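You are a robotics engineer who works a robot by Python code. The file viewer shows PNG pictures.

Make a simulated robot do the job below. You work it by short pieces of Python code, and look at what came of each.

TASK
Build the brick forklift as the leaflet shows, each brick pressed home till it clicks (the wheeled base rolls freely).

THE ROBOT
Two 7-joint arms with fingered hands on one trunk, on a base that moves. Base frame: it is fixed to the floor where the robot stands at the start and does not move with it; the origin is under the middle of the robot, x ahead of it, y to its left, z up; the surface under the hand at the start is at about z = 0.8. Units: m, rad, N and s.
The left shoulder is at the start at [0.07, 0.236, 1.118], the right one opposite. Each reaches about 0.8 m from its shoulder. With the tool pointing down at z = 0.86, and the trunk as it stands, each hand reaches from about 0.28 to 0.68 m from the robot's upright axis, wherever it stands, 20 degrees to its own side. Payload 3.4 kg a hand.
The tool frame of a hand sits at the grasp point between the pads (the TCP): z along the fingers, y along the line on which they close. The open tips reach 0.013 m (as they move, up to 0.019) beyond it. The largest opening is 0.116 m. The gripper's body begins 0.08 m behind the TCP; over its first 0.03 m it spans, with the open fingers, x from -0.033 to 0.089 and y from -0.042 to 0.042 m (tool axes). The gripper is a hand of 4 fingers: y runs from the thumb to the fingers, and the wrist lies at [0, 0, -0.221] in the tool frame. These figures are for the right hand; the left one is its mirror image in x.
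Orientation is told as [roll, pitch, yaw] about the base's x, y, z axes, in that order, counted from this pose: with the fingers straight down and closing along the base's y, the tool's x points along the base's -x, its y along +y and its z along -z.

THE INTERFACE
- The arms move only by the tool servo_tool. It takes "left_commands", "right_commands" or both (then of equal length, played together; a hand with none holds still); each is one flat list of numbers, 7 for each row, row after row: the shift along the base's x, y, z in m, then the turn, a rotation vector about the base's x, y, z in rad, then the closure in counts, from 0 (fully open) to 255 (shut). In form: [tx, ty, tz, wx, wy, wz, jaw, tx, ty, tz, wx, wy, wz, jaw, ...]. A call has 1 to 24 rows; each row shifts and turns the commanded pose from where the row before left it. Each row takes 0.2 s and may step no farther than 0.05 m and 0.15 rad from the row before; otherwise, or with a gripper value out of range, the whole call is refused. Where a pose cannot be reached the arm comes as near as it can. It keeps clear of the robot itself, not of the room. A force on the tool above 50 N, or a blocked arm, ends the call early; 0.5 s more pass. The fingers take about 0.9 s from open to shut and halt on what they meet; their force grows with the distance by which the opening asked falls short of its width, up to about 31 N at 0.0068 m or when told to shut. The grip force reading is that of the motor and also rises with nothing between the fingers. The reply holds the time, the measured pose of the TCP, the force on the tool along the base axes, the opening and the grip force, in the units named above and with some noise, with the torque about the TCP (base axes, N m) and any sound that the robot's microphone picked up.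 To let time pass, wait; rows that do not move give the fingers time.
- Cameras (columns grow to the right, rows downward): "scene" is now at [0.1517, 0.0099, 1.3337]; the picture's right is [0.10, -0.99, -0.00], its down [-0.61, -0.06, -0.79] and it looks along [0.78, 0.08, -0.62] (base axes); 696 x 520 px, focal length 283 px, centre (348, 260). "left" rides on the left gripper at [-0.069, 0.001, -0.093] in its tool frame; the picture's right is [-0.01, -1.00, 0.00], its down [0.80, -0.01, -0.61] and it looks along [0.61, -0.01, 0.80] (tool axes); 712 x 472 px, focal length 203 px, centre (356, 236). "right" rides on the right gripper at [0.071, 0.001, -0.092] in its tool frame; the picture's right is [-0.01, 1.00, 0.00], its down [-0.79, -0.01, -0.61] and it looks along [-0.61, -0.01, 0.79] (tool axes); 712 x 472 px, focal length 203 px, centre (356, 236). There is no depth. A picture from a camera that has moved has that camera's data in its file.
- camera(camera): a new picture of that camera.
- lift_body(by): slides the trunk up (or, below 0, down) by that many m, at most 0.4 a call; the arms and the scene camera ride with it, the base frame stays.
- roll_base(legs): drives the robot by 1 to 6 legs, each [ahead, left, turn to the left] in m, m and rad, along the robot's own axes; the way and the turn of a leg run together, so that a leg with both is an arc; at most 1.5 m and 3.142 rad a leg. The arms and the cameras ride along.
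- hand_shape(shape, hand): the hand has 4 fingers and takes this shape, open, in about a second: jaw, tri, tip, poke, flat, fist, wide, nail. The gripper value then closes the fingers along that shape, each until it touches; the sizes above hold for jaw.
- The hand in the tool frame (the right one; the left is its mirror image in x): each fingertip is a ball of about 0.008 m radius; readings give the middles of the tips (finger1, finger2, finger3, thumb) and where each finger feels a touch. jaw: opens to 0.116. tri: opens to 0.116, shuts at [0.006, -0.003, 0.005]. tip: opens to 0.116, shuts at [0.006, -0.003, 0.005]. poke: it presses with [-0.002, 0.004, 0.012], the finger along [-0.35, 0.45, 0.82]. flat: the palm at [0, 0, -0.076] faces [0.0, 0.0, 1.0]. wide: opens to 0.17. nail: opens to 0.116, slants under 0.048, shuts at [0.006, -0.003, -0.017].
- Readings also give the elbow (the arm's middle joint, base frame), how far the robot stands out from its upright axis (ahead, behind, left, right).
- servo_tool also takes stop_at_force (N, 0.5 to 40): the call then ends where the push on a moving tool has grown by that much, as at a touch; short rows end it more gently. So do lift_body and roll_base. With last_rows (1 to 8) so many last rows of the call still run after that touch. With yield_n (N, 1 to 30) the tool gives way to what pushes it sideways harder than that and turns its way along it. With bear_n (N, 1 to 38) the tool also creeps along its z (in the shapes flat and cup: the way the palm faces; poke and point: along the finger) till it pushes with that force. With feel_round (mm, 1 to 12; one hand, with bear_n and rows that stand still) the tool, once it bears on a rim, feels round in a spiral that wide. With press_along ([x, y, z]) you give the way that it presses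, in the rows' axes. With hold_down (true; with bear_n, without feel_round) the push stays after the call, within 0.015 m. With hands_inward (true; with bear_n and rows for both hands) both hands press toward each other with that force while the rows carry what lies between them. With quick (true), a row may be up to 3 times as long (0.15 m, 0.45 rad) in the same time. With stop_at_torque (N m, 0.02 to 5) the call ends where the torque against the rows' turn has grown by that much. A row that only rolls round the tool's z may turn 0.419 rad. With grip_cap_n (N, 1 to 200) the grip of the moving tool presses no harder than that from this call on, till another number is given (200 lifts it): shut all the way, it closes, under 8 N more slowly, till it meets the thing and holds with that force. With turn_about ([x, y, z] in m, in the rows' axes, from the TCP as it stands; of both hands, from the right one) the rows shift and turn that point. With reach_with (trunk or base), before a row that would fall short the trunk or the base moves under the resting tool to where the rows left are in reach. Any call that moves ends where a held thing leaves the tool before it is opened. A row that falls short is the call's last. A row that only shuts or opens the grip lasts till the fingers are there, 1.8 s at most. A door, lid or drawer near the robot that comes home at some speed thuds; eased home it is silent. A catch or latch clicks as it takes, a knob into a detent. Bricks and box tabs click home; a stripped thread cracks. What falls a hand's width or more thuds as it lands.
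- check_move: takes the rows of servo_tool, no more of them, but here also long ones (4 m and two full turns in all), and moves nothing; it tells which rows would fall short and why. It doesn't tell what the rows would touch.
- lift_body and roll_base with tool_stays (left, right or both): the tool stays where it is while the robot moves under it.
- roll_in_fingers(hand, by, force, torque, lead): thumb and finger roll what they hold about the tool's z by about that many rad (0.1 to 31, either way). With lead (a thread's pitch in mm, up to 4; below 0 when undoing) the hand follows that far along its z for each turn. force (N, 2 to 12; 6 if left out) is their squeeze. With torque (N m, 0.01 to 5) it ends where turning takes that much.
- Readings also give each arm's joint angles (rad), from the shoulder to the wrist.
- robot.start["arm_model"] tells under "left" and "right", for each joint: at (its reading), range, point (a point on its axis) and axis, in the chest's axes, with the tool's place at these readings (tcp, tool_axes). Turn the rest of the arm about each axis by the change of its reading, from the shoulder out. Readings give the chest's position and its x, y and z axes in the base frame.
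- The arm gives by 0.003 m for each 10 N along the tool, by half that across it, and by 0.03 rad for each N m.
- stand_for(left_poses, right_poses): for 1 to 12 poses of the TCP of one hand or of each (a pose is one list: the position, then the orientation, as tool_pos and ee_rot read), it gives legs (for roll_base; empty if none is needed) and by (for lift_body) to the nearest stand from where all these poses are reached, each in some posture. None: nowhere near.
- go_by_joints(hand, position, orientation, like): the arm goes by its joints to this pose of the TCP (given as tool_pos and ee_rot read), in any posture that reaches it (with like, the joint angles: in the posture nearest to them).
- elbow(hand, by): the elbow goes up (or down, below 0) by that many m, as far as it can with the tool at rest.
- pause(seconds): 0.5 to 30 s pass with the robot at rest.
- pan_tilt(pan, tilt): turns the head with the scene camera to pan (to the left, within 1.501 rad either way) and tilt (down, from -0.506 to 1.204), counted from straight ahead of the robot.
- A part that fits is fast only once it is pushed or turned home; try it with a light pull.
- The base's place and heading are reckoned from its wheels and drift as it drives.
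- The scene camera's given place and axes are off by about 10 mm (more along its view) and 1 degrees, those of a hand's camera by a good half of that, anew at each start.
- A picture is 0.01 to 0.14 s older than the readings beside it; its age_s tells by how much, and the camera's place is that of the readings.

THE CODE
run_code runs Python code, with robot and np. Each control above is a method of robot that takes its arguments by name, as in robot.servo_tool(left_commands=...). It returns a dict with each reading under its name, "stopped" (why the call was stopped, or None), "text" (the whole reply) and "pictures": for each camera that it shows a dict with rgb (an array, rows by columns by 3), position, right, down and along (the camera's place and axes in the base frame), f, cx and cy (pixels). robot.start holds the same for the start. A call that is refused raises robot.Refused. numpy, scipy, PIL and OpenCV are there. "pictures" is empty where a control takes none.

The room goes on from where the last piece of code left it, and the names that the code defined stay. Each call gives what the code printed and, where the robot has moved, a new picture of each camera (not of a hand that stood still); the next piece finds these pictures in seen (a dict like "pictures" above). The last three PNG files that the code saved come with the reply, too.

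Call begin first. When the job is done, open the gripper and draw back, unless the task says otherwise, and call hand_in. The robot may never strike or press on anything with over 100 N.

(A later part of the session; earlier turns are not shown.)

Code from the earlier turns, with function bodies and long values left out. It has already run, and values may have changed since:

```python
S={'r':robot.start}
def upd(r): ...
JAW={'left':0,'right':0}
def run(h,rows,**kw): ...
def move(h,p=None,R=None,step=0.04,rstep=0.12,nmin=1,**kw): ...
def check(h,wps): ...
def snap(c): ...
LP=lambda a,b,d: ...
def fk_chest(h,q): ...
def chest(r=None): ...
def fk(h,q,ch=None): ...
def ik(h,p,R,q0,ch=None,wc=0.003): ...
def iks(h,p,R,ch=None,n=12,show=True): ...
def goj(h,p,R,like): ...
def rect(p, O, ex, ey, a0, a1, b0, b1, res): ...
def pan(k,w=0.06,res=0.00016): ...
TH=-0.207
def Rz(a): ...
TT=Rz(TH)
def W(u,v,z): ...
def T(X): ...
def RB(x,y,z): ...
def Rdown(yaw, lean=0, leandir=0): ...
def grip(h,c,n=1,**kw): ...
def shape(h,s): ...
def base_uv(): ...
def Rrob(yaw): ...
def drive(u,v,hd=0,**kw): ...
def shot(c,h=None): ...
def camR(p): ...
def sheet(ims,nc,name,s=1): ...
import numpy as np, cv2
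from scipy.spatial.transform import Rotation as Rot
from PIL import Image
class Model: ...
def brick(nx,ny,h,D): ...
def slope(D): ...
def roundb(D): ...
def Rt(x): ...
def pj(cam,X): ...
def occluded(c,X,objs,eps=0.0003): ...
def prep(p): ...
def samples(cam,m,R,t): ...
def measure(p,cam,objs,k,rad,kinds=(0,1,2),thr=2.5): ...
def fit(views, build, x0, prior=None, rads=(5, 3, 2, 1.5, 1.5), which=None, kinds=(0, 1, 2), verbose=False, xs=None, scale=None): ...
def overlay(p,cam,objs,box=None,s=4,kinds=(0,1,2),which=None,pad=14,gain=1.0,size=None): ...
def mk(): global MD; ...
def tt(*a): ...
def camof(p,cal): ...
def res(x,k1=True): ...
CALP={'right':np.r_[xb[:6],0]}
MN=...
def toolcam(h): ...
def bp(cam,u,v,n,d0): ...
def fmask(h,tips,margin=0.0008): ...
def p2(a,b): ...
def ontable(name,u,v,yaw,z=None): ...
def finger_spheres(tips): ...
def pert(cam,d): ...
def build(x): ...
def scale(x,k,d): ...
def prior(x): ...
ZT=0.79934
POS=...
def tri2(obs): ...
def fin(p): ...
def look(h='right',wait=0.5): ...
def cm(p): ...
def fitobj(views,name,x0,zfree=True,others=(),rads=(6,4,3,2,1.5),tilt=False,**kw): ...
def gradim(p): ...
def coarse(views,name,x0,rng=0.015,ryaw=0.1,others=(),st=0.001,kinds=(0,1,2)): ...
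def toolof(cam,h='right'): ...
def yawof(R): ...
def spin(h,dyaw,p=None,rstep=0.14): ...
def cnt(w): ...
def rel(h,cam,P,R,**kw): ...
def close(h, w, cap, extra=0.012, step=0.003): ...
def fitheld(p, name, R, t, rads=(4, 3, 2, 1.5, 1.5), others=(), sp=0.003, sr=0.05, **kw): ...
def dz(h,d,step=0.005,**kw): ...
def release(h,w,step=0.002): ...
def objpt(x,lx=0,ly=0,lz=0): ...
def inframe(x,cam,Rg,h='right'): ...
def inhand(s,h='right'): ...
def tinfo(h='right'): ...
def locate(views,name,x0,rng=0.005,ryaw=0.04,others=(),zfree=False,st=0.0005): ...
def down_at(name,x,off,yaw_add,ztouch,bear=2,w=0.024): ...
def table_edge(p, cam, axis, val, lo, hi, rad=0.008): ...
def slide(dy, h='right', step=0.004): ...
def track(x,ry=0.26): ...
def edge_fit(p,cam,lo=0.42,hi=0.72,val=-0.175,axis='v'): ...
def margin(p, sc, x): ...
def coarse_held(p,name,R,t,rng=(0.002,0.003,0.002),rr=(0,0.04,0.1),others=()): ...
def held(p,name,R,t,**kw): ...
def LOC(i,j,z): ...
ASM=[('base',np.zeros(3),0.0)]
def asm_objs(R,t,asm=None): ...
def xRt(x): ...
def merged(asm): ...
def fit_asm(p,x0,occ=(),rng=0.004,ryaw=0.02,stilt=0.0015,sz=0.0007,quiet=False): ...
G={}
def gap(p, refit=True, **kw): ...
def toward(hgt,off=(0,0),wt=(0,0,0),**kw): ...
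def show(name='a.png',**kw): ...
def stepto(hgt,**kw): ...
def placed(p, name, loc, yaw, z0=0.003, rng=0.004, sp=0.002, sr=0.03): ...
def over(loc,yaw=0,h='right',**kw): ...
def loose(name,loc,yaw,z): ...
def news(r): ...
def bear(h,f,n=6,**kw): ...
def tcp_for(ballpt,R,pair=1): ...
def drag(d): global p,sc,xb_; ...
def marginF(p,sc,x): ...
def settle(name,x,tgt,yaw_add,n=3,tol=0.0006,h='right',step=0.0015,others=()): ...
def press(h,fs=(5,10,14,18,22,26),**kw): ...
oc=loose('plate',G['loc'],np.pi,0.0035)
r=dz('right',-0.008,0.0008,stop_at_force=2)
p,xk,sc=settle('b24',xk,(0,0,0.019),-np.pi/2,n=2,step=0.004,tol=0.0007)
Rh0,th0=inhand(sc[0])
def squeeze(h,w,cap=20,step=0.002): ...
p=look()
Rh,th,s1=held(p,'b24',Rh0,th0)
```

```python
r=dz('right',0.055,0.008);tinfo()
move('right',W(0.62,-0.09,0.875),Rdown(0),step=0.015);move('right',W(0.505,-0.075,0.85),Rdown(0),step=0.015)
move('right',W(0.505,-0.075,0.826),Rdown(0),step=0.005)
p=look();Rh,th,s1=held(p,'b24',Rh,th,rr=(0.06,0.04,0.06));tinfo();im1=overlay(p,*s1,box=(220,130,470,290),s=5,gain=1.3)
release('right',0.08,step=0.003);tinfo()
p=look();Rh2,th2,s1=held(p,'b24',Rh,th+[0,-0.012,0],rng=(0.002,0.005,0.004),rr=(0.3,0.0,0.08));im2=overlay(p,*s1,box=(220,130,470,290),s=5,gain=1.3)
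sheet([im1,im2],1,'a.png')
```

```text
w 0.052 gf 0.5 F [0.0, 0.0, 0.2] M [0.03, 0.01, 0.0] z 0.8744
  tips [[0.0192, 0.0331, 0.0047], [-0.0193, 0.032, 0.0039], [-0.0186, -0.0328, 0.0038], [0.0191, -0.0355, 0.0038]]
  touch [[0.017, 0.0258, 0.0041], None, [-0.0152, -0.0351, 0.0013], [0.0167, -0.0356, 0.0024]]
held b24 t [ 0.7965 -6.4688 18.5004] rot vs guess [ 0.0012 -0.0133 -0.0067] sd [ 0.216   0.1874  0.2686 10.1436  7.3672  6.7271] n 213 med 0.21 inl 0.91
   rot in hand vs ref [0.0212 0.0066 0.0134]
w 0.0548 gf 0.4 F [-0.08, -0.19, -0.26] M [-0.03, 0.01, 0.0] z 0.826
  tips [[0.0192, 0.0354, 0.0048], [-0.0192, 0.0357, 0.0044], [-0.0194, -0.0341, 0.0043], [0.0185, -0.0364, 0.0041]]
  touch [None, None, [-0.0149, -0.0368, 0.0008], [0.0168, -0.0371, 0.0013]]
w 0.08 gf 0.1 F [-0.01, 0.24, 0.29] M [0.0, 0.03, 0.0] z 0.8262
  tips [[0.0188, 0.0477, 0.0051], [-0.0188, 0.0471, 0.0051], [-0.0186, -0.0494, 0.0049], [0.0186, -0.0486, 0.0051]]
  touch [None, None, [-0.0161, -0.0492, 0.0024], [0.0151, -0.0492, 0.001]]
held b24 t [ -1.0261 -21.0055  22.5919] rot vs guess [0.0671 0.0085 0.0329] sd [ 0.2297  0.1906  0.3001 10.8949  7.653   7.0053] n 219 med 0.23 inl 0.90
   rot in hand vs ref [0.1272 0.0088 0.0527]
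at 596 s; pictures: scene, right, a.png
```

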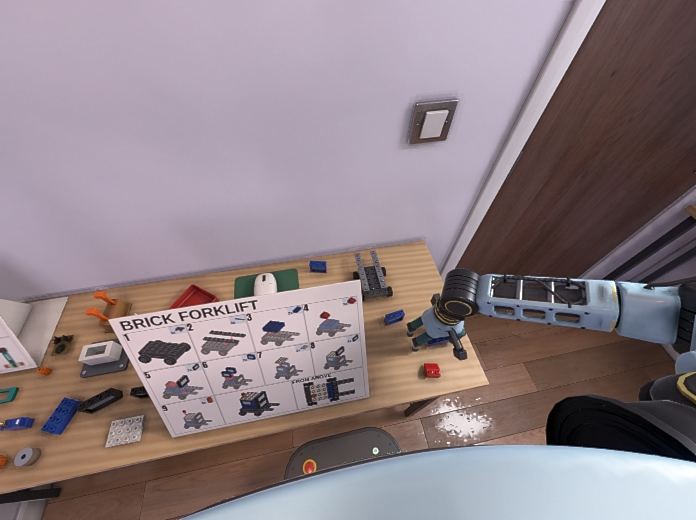

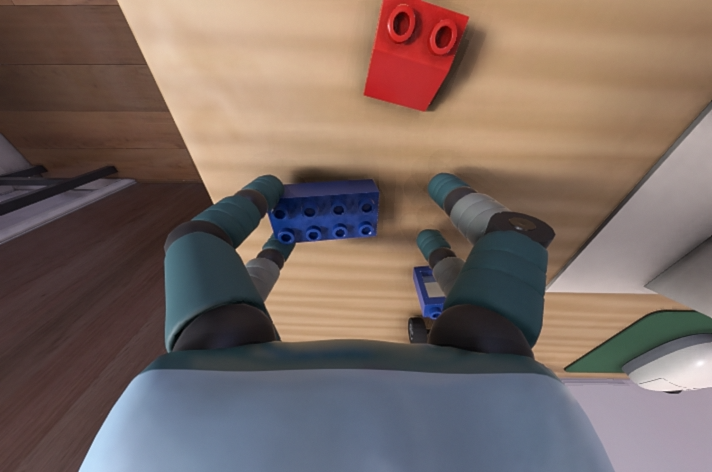

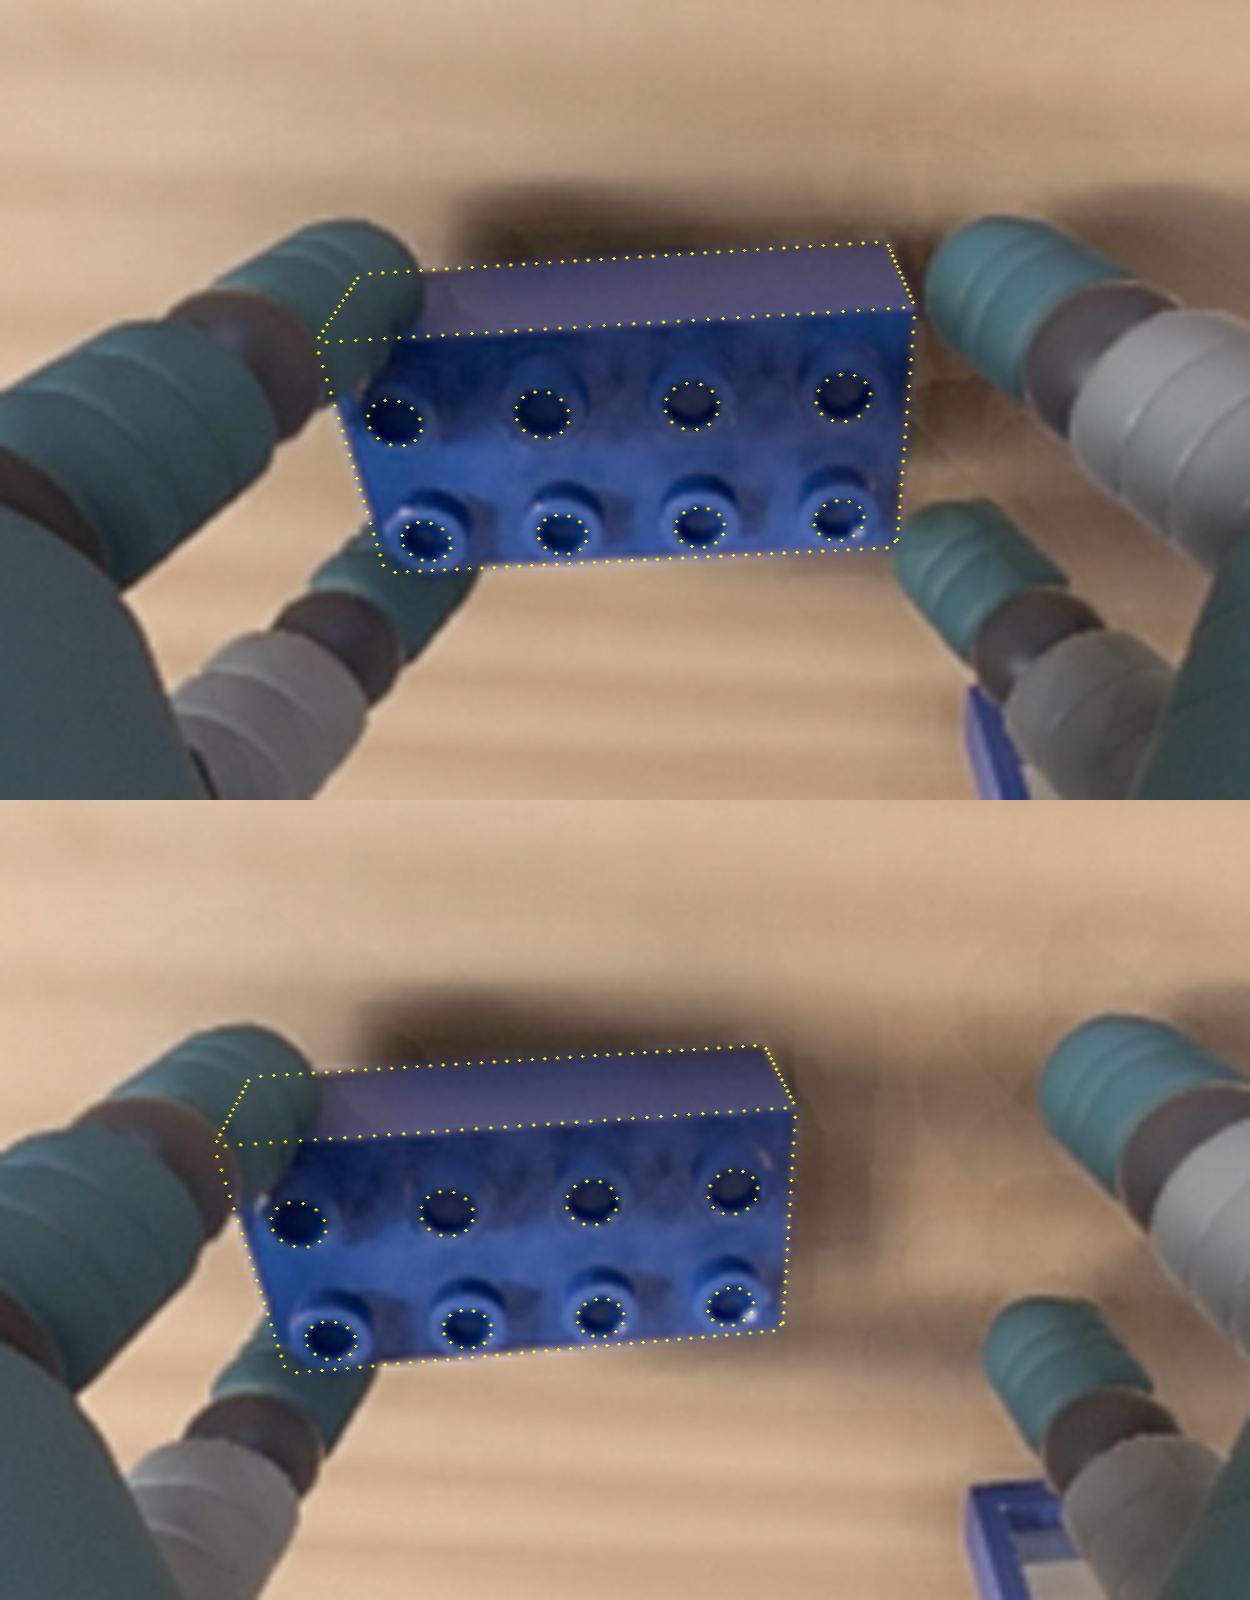

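```python
JAW['right']=cnt(0.062);run('right',[[0,0,0,0,0,0,JAW['right']]]*4)
move('right',W(0.505,-0.06,0.8215),step=0.003)
p=look();Rh2,th2,s1=held(p,'b24',Rh,th+[0,-0.004,0],rng=(0.002,0.004,0.003),rr=(0.1,0.0,0.08));tp,tR=toolof(cm(p));print('brick z',(tp+tR@th2)[2]-ZT,'tcp',tp[2]-ZT);tinfo()
rows=[list(W(0,-0.0015,-0.0005))+[0,0,0,JAW['right']]]*16
r=run('right',rows,stop_at_force=6);tinfo()
p=look();tinfo();Rh2,th2,s1=held(p,'b24',Rh,th2+[0,0,-0.005],rng=(0.002,0.005,0.003),rr=(0.1,0.0,0.1))
Image.fromarray(overlay(p,*s1,box=(220,130,470,290),s=5,gain=1.3)).save('a.png')
```

```text
held b24 t [ 1.4203 -4.5003 17.6324] rot vs guess [-0.1139 -0.0052 -0.0742] sd [ 0.2562  0.2492  0.3234 12.3332  7.7452  8.1296] n 193 med 0.28 inl 0.89
   rot in hand vs ref [-0.0141 -0.0054 -0.0139]
brick z 0.002190064611925613 tcp 0.01980295217784478
w 0.0513 gf 1.0 F [-0.13, -0.06, -0.14] M [0.01, -0.04, 0.0] z 0.8208
  tips [[0.0187, 0.0337, 0.0044], [-0.0194, 0.033, 0.0043], [-0.0186, -0.0331, 0.0034], [0.0189, -0.0338, 0.0054]]
  touch [[0.0178, 0.0256, 0.005], None, [-0.0143, -0.0334, 0.0012], [0.0158, -0.0345, 0.0018]]
  ! stopped in row 16 (right hand): the force on the tool changed by as much as was asked; the commanded pose now lies on the row's line, as far along as the tool got []
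w 0.0511 gf 0.5 F [0.4, -0.5, 3.9] M [-0.14, 0.06, 0.01] z 0.8156
  tips [[0.0187, 0.0337, 0.0044], [-0.0194, 0.033, 0.0043], [-0.0186, -0.0331, 0.0034], [0.019, -0.0343, 0.0037]]
  touch [[0.0179, 0.0271, 0.0044], None, [-0.0152, -0.033, 0.0005], [0.0163, -0.035, 0.002]]
w 0.0511 gf 0.6 F [0.83, -0.08, 4.2] M [-0.14, 0.08, 0.04] z 0.8154
  tips [[0.0187, 0.0337, 0.0044], [-0.0194, 0.033, 0.0043], [-0.0186, -0.0331, 0.0034], [0.019, -0.0343, 0.0037]]
  touch [[0.0173, 0.0271, 0.0057], None, [-0.0147, -0.034, -0.0001], [0.0162, -0.0352, 0.002]]
held b24 t [ 1.5653 -3.7433 16.7881] rot vs guess [0.017  0.014  0.0018] sd [ 0.2361  0.2229  0.2937 11.3416  7.6723  7.6486] n 192 med 0.22 inl 0.89
   rot in hand vs ref [-0.0232  0.0141 -0.0179]
at 605 s; pictures: scene, right, a.png
```

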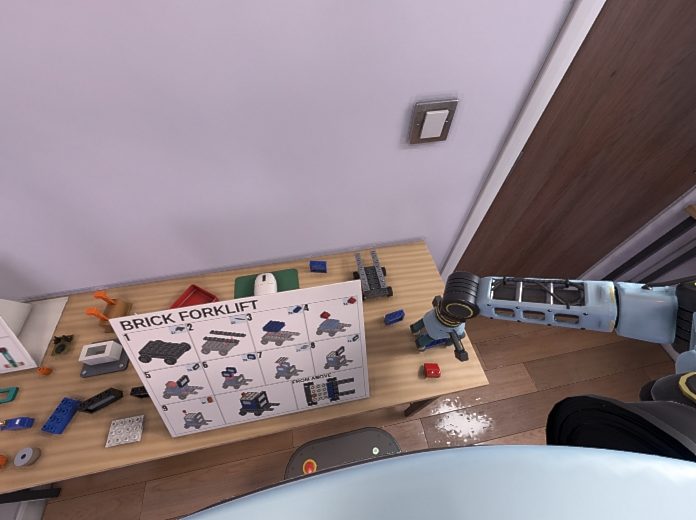

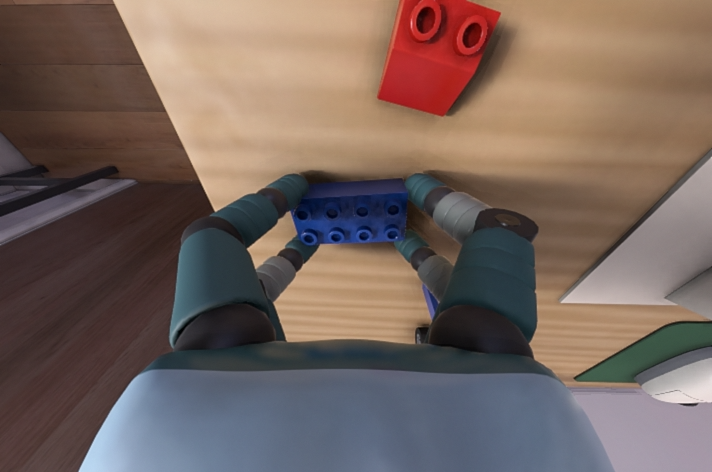

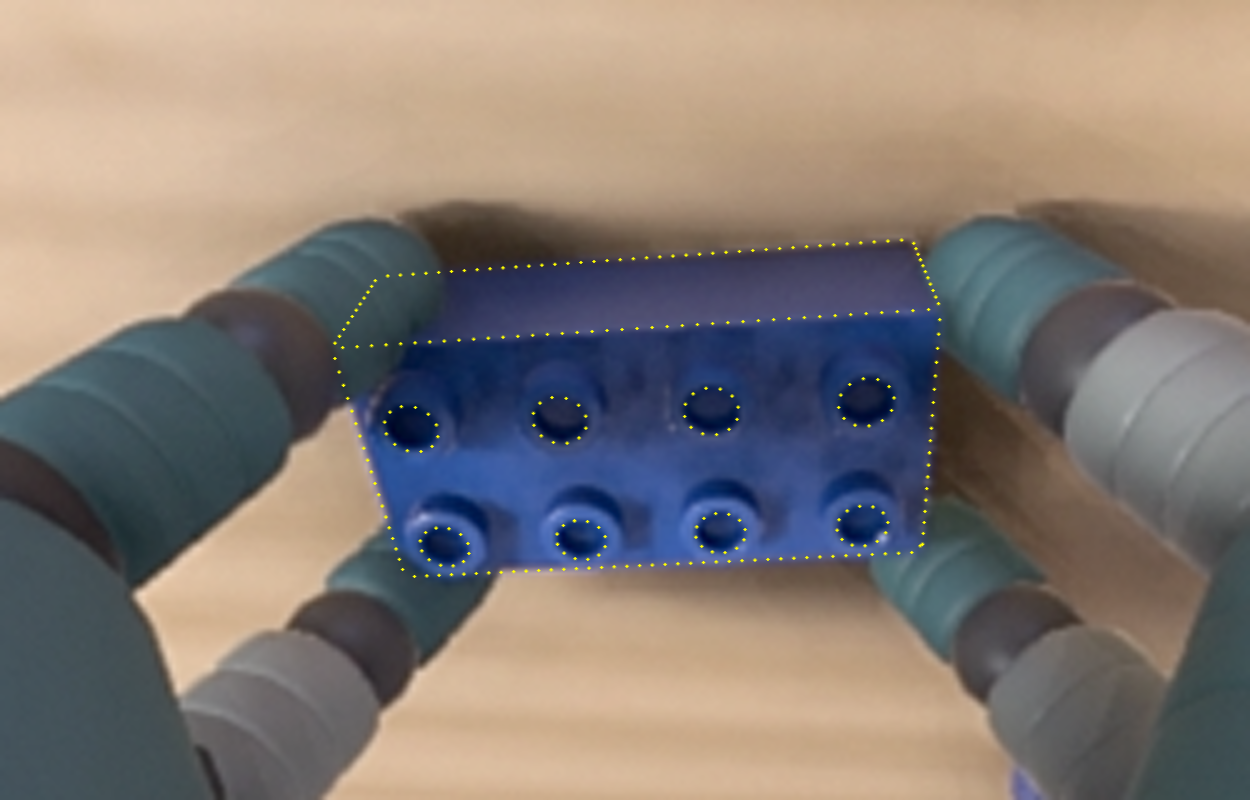

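```python
release('right',0.075,step=0.003);tinfo()
rows=[list(W(0,-0.0012,-0.0005))+[0,0,0,JAW['right']]]*14
r=run('right',rows,stop_at_force=14);tinfo()
p=look();tinfo();Rh2,th2,s1=held(p,'b24',Rh,np.array([0.001,-0.013,0.0145]),rng=(0.003,0.007,0.002),rr=(0.06,0.0,0.1))
Image.fromarray(overlay(p,*s1,box=(220,130,470,290),s=5,gain=1.3)).save('a.png')
```

```text
w 0.0538 gf 2.9 F [-0.06, 0.44, 1.47] M [-0.03, 0.01, -0.01] z 0.8163
  tips [[0.0192, 0.0325, 0.005], [-0.019, 0.0316, 0.0051], [-0.0185, -0.0337, 0.0046], [0.0195, -0.038, 0.0049]]
  touch [None, None, [-0.0147, -0.0352, -0.0006], [0.0156, -0.0383, 0.0018]]
  ! stopped in row 14 (right hand): the force on the tool changed by as much as was asked; the commanded pose now lies on the row's line, as far along as the tool got []
w 0.0706 gf 0.6 F [-0.8, 0.8, 3.7] M [-0.01, 0.06, -0.07] z 0.8115
  tips [[0.0192, 0.0462, 0.0048], [-0.0187, 0.0437, 0.0035], [-0.0186, -0.0412, 0.0036], [0.019, -0.0444, 0.0038]]
  touch [[0.0176, 0.0504, 0.0132], None, [-0.0162, -0.0434, -0.0012], [0.0159, -0.0449, -0.0019]]
w 0.0708 gf 0.9 F [-0.37, 1.25, 3.52] M [-0.02, -0.01, -0.03] z 0.8115
  tips [[0.0192, 0.0462, 0.0048], [-0.0187, 0.0437, 0.0035], [-0.0182, -0.0428, 0.0037], [0.019, -0.0444, 0.0038]]
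  touch [[0.0179, 0.0502, 0.0132], None, [-0.0151, -0.0439, -0.0015], [0.0159, -0.0443, -0.002]]
held b24 t [  5.1084 -10.0661  15.9921] rot vs guess [ 0.0224 -0.0085 -0.036 ] sd [ 0.5011  0.3157  0.5824 26.5617 16.6533 16.6682] n 83 med 0.56 inl 0.54
   rot in hand vs ref [ 0.0019 -0.0092  0.0639]
at 612 s; pictures: scene, right, a.png
```

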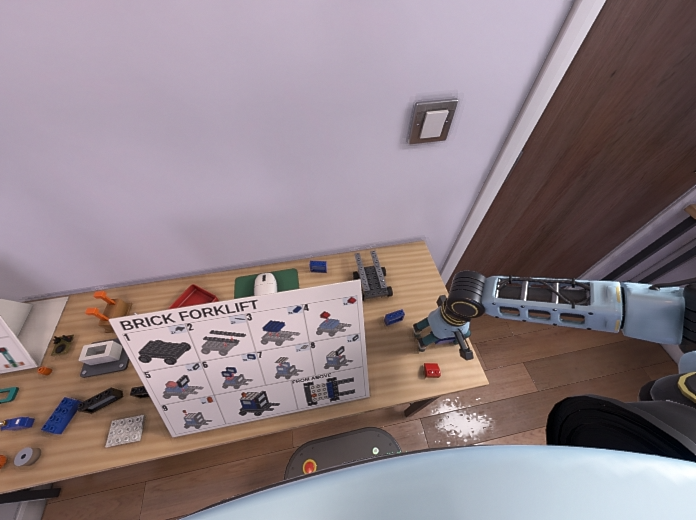

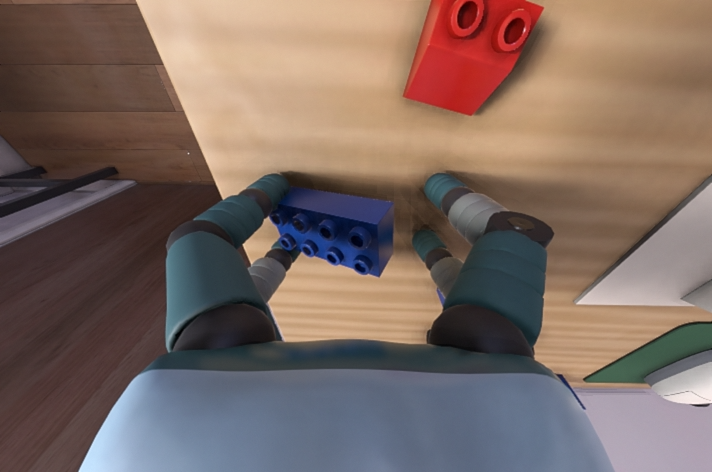

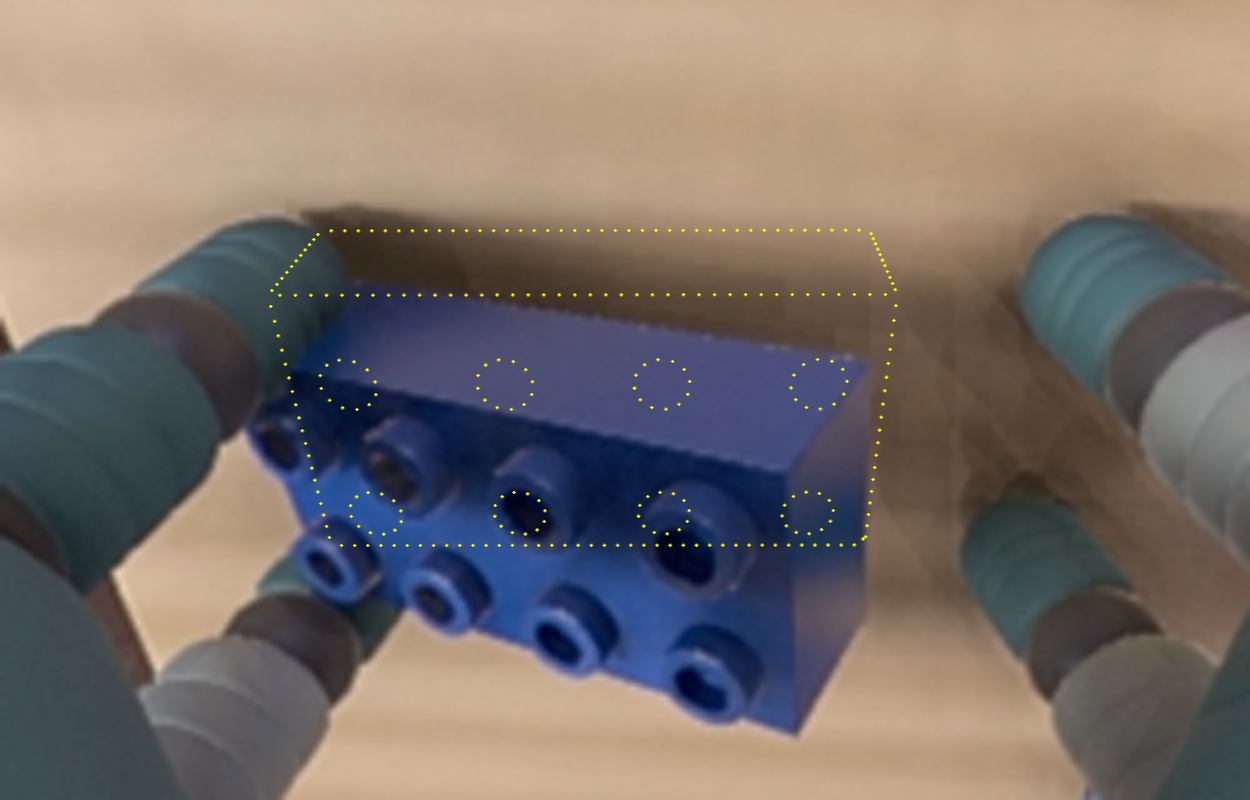

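```python
R1=Rot.from_rotvec([-0.45,0,0]).as_matrix()@Rh0
Rh2,th2,s1=held(p,'b24',R1,np.array([0.0,-0.007,0.001]),rng=(0.004,0.007,0.006),rr=(0.2,0.0,0.08))
Image.fromarray(overlay(p,*s1,box=(220,130,470,290),s=5,gain=1.3)).save('a.png')
print(Rot.from_matrix(Rh2@Rh0.T).as_rotvec())
for t_ in S['r']['right_fingertips']+[x for x in S['r']['right_touch'] if x]: print(t_,1000*Rh2.T@(np.array(t_)-th2))
```

```text
held b24 t [ 2.6556 -9.0808 -0.7877] rot vs guess [0.025  0.0212 0.0071] sd [0.2382 0.1258 0.2573 5.2609 5.3968 4.5086] n 215 med 0.18 inl 0.80
   rot in hand vs ref [-0.0356  0.0218 -0.0522]
[-0.4855  0.0332 -0.0465]
[0.0192, 0.0462, 0.0048] [ 47.5228  11.6262 -31.1018]
[-0.0187, 0.0437, 0.0035] [ 43.0843 -25.9029 -27.0748]
[-0.0182, -0.0428, 0.0037] [-33.4347 -17.8616  12.4565]
[0.019, -0.0444, 0.0038] [-32.1189  19.3349  11.4091]
[0.0179, 0.0502, 0.0132] [ 47.0848   9.9322 -40.3316]
[-0.0151, -0.0439, -0.0015] [-31.7757 -14.6465  17.4335]
[0.0159, -0.0443, -0.002] [-29.5849  16.2726  16.6495]
at 612 s; pictures: a.png
```

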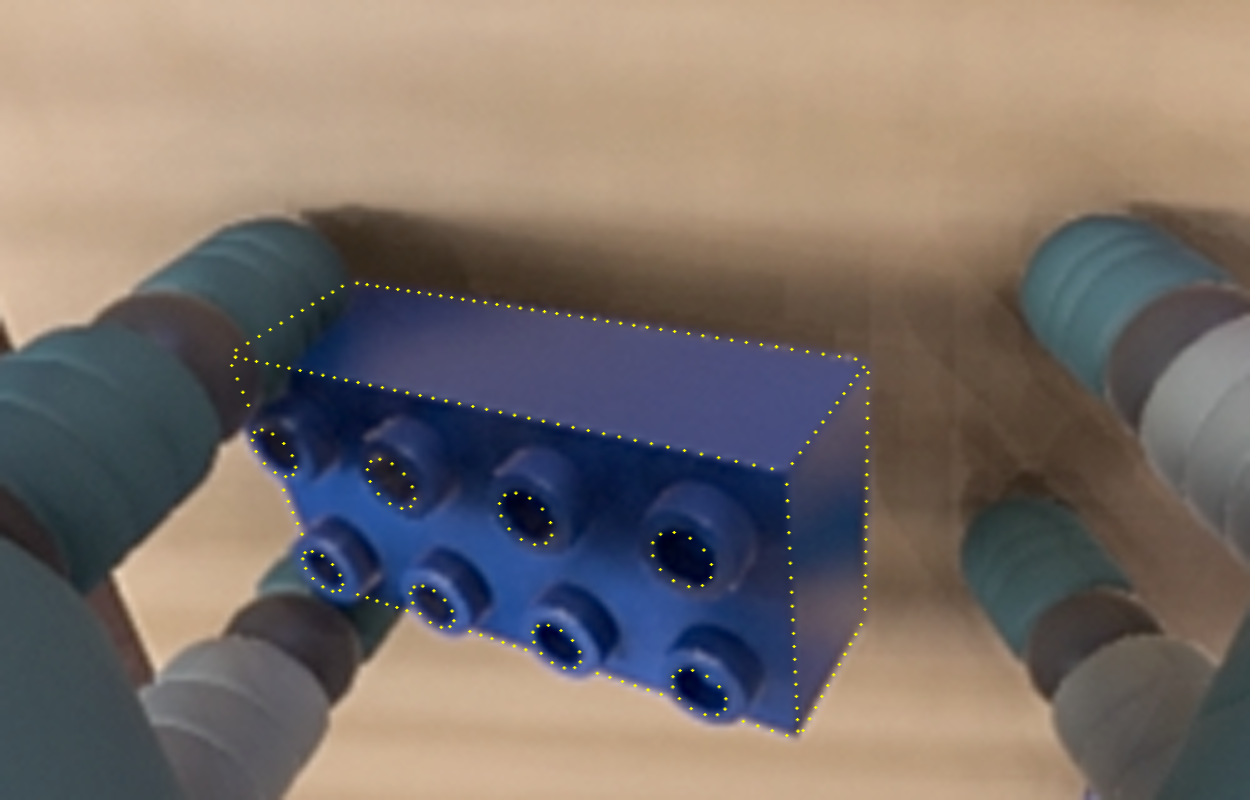

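```python
dz('right',0.006,0.002);release('right',0.116,step=0.004);tinfo()
def chest_at(u,v,hd,z):
    return W(u,v,z)+Rz(TH+hd)@np.array([0.002,0,0]),Rz(TH+hd)
def Rleft(psi,el):
    # left hand pointing along heading psi, sloping down by el, camera on top
    z=np.array([np.cos(el)*np.cos(psi),np.cos(el)*np.sin(psi),-np.sin(el)]);y=np.array([-np.sin(psi),np.cos(psi),0]);return TT@np.stack([np.cross(y,z),y,z],1)
B=W(0.49,-0.075,0.8)
for (u,v,hd,cz,psi) in [(0.0,-0.1,0,1.25,0),(-0.03,-0.05,-0.2,1.22,-0.3),(0,0.05,-0.35,1.22,-0.45),(0,-0.15,0,1.2,-0.1),(0.0,0.1,-0.5,1.2,-0.6)]:
    ch=chest_at(u,v,hd,cz);Rr=Rdown(psi-np.pi);Pr=B+Rr@np.array([0,0.025,0])+[0,0,0.02]
    q,e,m=ik('right',Pr,Rr,[0.9,0.7,-1.3,1.6,1.0,-1.4,2.5],ch);print((u,v,hd,cz,psi),'R',np.round(q,2),round(e,4),round(m,2))
    Rl_=Rleft(psi,0.35);Pl=B+[0,0,0.032]-Rl_@np.array([0.019,0.066,0.005]);iks('left',Pl,Rl_,ch,n=8)
print(S['r']['left_joint angles'])
```

```text
w 0.1154 gf 0.1 F [0.07, 0.16, -0.02] M [0.02, -0.03, 0.0] z 0.8171
  tips [[0.0186, 0.0671, 0.0035], [-0.0189, 0.066, 0.0045], [-0.0192, -0.0673, 0.0053], [0.0186, -0.0659, 0.0042]]
  touch [None, None, [-0.0157, -0.0652, -0.0014], [0.016, -0.0637, -0.0015]]
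(0.0, -0.1, 0, 1.25, 0) R [ 0.94  0.07 -1.29  1.07  0.92 -1.45  2.51] 0.0 0.47
[ 0.89  0.07 -1.93  1.41 -0.34 -1.47 -2.72] margin 0.28 elbow [0.296 0.069 1.069]
[ 0.03 -0.08 -0.88  1.41 -1.21 -0.9   2.96] margin 0.04 elbow [0.112 0.071 0.98 ]
(-0.03, -0.05, -0.2, 1.22, -0.3) R [ 1.11 -0.16 -1.39  0.74  1.08 -1.4   2.57] 0.0 0.24
[-0.12 -0.01 -0.64  1.69 -0.99 -0.65  2.57] margin 0.39 elbow [0.1   0.132 0.946]
[ 1.09  0.31 -2.04  1.69 -0.3  -1.39 -2.68] margin 0.32 elbow [0.353 0.109 1.085]
(0, 0.05, -0.35, 1.22, -0.45) R [ 1.04 -0.01 -1.33  0.99  1.   -1.47  2.63] 0.0 0.37
[-0.09 -0.02 -0.74  1.65 -1.06 -0.73  2.66] margin 0.34 elbow [0.178 0.192 0.947]
[ 1.07  0.22 -2.04  1.65 -0.27 -1.44 -2.69] margin 0.31 elbow [0.409 0.119 1.078]
(0, -0.15, 0, 1.2, -0.1) R [ 1.09 -0.04 -1.38  1.02  1.05 -1.49  2.71] 0.0 0.29
[-0.18  0.02 -0.69  1.82 -0.99 -0.72  2.53] margin 0.42 elbow [0.056 0.063 0.927]
[ 1.13  0.31 -2.07  1.82 -0.27 -1.5  -2.69] margin 0.31 elbow [0.329 0.08  1.074]
(0.0, 0.1, -0.5, 1.2, -0.6) R [ 1.15 -0.14 -1.42  0.8   1.13 -1.43  2.61] 0.0 0.26
[-0.12  0.01 -0.65  1.77 -0.92 -0.7   2.5 ] margin 0.41 elbow [0.209 0.227 0.926]
[ 1.16  0.32 -2.07  1.77 -0.24 -1.43 -2.68] margin 0.33 elbow [0.45  0.124 1.083]
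[0.501, 2.094, -1.993, 2.035, 1.529, -0.126, -0.536]
at 616 s; pictures: scene, right
```

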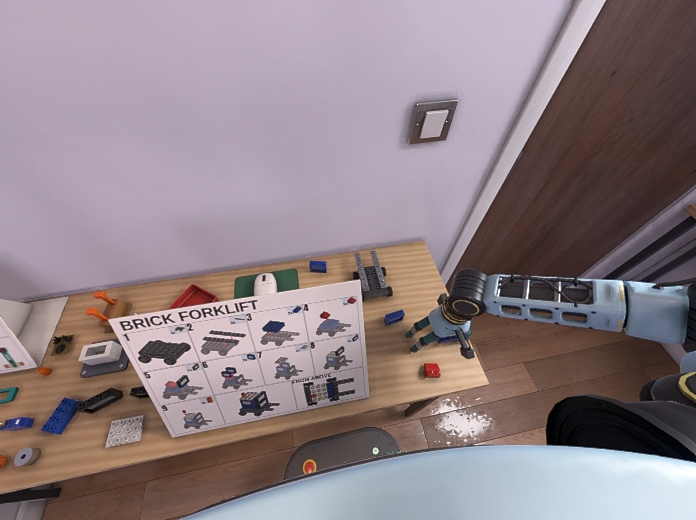

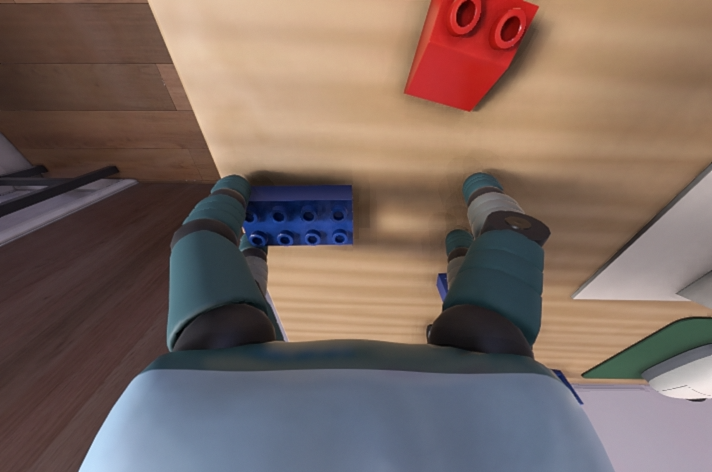

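```python
import inspect
names=[n for n,v in globals().items() if callable(v) and getattr(v,'__module__',None) in ('__main__',None,'builtins') and not n.startswith('_')]
print(S['r']['text'])
ps=shot('scene');pr=shot('right');pl=shot('left')
from PIL import Image
Image.fromarray(ps['rgb']).resize((1392,1040),Image.LANCZOS).save('a.png');Image.fromarray(pr['rgb']).resize((1424,944),Image.LANCZOS).save('b.png');Image.fromarray(pl['rgb']).save('c.png')
print(CALP,MN)
```

```text
t: 616.3
left_tool_pos: [0.3576, 0.6511, 0.8736]
left_ee_rot: [0.003, 0.0, -2.152]
left_wrist_force: [0.1, -0.2, -0.5]
left_mean force: [0.02, -0.01, 0.13]
left_moment: [-0.01, 0.01, 0.0]
left_gripper_width: 0.116
left_finger_force: 0.1
left_shape: jaw
left_fingertips: [[-0.0195, 0.0658, 0.0044], [0.0187, 0.0655, 0.0048], [0.0182, -0.0662, 0.0052], [-0.0189, -0.0657, 0.0053]]
left_joint angles: [0.501, 2.094, -1.993, 2.035, 1.529, -0.126, -0.536]
left_elbow: [0.3173, 0.6228, 1.3956]
right_tool_pos: [0.4757, -0.197, 0.8171]
right_ee_rot: [-0.001, 0.0, -0.206]
right_wrist_force: [-0.3, -0.1, 0.9]
right_mean force: [0.07, 0.16, -0.02]
right_moment: [0.02, -0.03, 0.0]
right_gripper_width: 0.1154
right_finger_force: 0.1
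right_shape: jaw
right_fingertips: [[0.0186, 0.0671, 0.0035], [-0.0189, 0.066, 0.0045], [-0.0192, -0.0673, 0.0053], [0.0186, -0.0659, 0.0042]]
right_touch: [-, -, [-0.0157, -0.0652, -0.0014], [0.016, -0.0637, -0.0015]]
right_joint angles: [0.686, 1.166, -1.463, 1.948, 0.937, -1.068, -0.648]
right_elbow: [0.2662, -0.3497, 1.2]
right joints allow a turn about the tool's z of: [4.887, -2.443]
trunk travel left (down, up): [-0.808, 0.132]
robot x, y, heading: [0.2119, 0.1484, -0.206]
stands out: [0.381, 0.263, 0.573, 0.542]
chest position: [0.2118, 0.1503, 1.3016]
chest axes: [[0.978, -0.2088, -0.0007], [0.2088, 0.978, -0.0005], [0.0008, 0.0004, 1.0]]
head pan, tilt: [-0.202, 0.948]
{'right': array([ 0.0014,  0.0087, -0.0025,  0.0012, -0.0119, -0.0028, -0.0005])} {'right': (array([-0.5097, -0.5139,  1.5182]), array([ 0.0698,  0.0004, -0.091 ]))}
at 616 s; pictures: a.png, b.png, c.png
```

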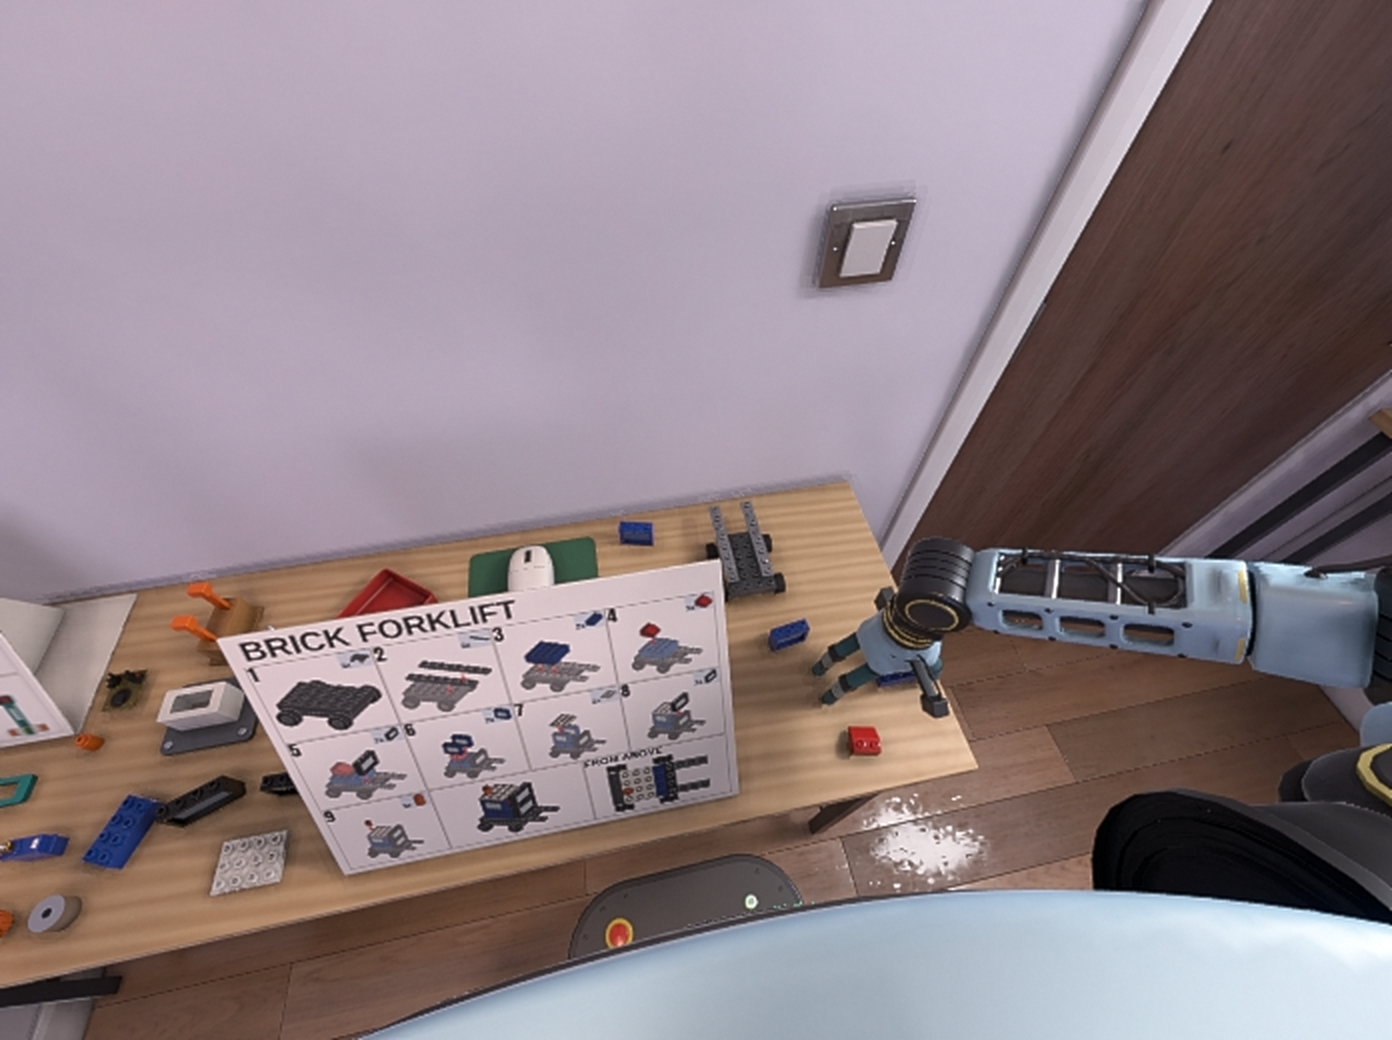

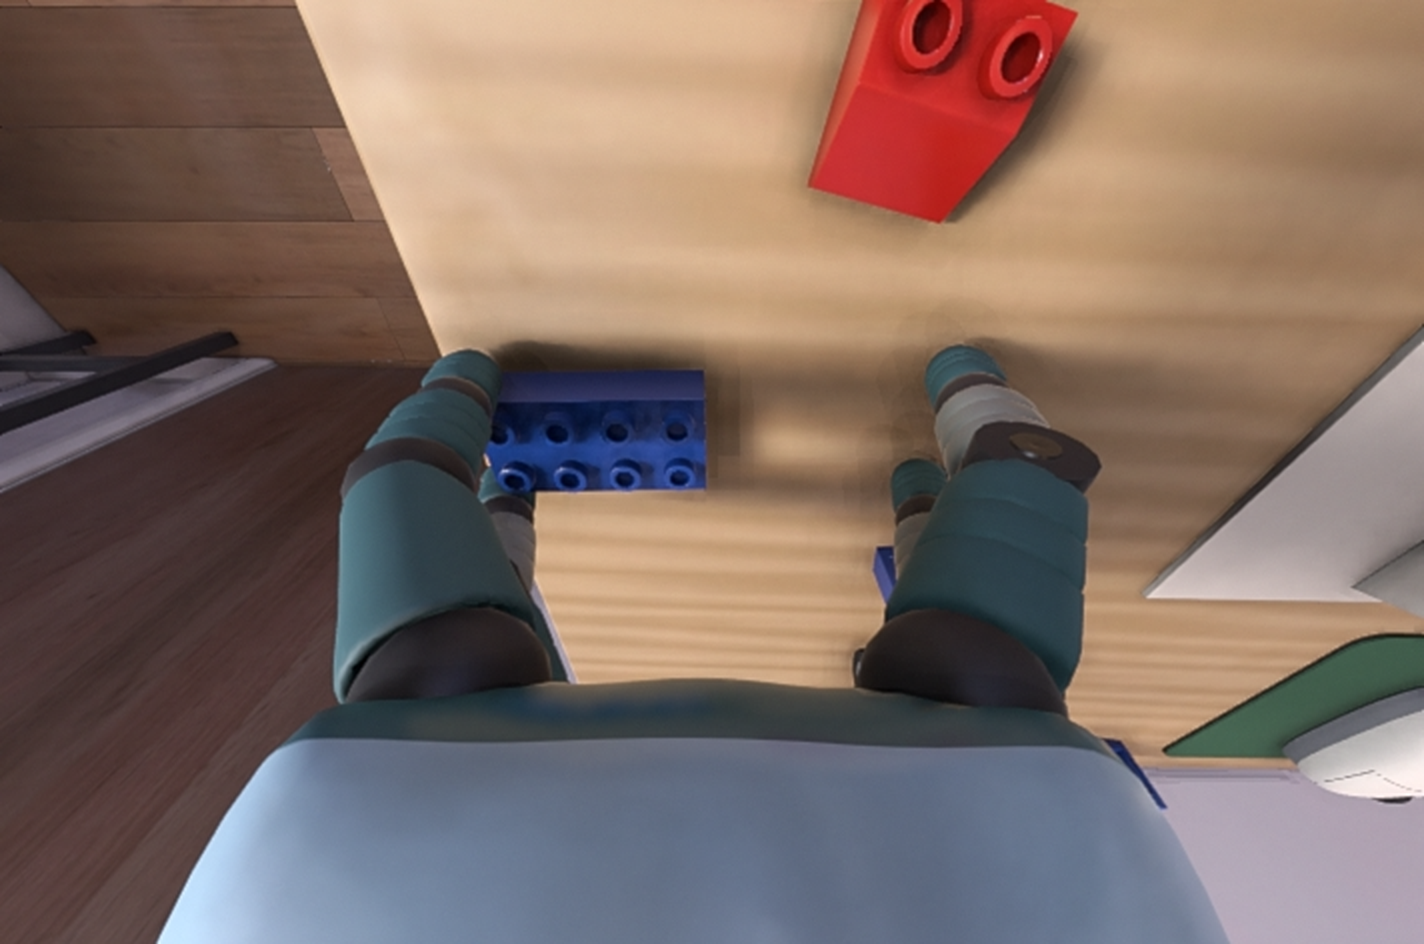

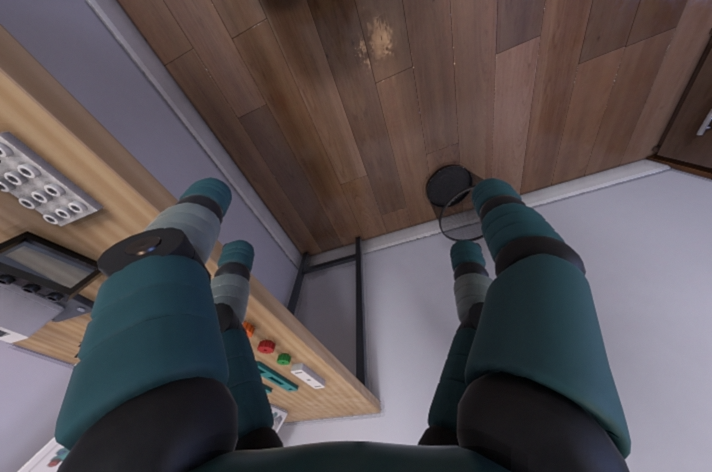

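```python
def boxpts(lo,hi,r=0.008):
    ax=[np.linspace(l+r,h-r,max(2,int(np.ceil((h-l-2*r)/0.01))+1)) for l,h in zip(lo,hi)]
    g=np.stack(np.meshgrid(*ax),-1).reshape(-1,3);return np.c_[g,np.full(len(g),r)]
def handsph(h,w=0.116,tips=None):
    y=0.008+w/2
    tips=tips or [(0.019,y,0.005),(-0.019,y,0.005),(-0.019,-y,0.005),(0.019,-y,0.005)]
    f=finger_spheres(tips)
    b=np.vstack([boxpts((-0.033,-0.042,-0.125),(0.033,0.042,-0.074)),boxpts((0.03,-0.02,-0.112),(0.09,0.02,-0.079)),boxpts((-0.062,-0.025,-0.127),(-0.03,0.025,-0.088)),[(0,0,z,0.042) for z in np.arange(-0.14,-0.24,-0.015)]])
    if h=='left': b[:,0]*=-1
    return np.vstack([f,b])
def place(sp,P,R): return np.c_[sp[:,:3]@R.T+P,sp[:,3]]
from scipy.spatial.distance import cdist
def clear(a,b):
    d=cdist(a[:,:3],b[:,:3])-a[:,3,None]-b[None,:,3];i,j=np.unravel_index(d.argmin(),d.shape);return d[i,j],i,j
HR,HL=handsph('right'),handsph('left')
for yawoff in (0,np.pi):
  for fy in (1,-1):
    for el in (0.25,0.4,0.55):
        Rr=Rdown(yawoff);Pr=W(0.49,-0.05,0.817)
        tip=Pr+Rr@np.array([0,-0.036,0]);tip[2]=0.8185+0.009
        Rl=Rleft(0,el);Pl=tip-Rl@np.array([0.019,0.066*fy,0.005])
        L=place(HL,Pl,Rl);d,i,j=clear(place(HR,Pr,Rr),L)
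        print(yawoff,fy,el,'clear %.1f'%(d*1000),HR[i,:3],HL[j,:3],'low %.3f'%((L[:,2]-L[:,3])[72:].min()))
upd(robot.pan_tilt(pan=-0.7,tilt=0.9));ps=shot('scene');Image.fromarray(ps['rgb']).resize((1392,1040),Image.LANCZOS).save('a.png')
```

```text
0 1 0.25 clear -19.6 [ 0.019  -0.0454 -0.0533] [-0.019   0.0584 -0.0267] low 0.811
0 1 0.4 clear -20.5 [ 0.019  -0.042  -0.0587] [-0.019   0.0572 -0.032 ] low 0.827
0 1 0.55 clear -16.8 [ 0.019  -0.042  -0.0587] [-0.019   0.0559 -0.0373] low 0.842
0 -1 0.25 clear -9.8 [ 0.0732  0.012  -0.0955] [-0.0468 -0.012  -0.087 ] low 0.811
0 -1 0.4 clear -13.5 [ 0.0732 -0.004  -0.087 ] [-0.025  -0.034  -0.0907] low 0.827
0 -1 0.55 clear -18.3 [ 0.    0.   -0.14] [-0.082 -0.012 -0.087] low 0.842
3.141592653589793 1 0.25 clear -9.7 [-0.019  -0.0385 -0.064 ] [-0.019   0.0584 -0.0267] low 0.811
3.141592653589793 1 0.4 clear -12.2 [-0.019  -0.035  -0.0693] [-0.019   0.0559 -0.0373] low 0.827
3.141592653589793 1 0.55 clear -18.3 [ 0.    0.   -0.14] [-0.082  0.012 -0.087] low 0.842
3.141592653589793 -1 0.25 clear -19.6 [-0.019  -0.0454 -0.0533] [-0.019  -0.0584 -0.0267] low 0.811
3.141592653589793 -1 0.4 clear -20.5 [-0.019  -0.042  -0.0587] [-0.019  -0.0572 -0.032 ] low 0.827
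3.141592653589793 -1 0.55 clear -16.8 [-0.019  -0.042  -0.0587] [-0.019  -0.0559 -0.0373] low 0.842
at 618 s; pictures: scene, a.png
```

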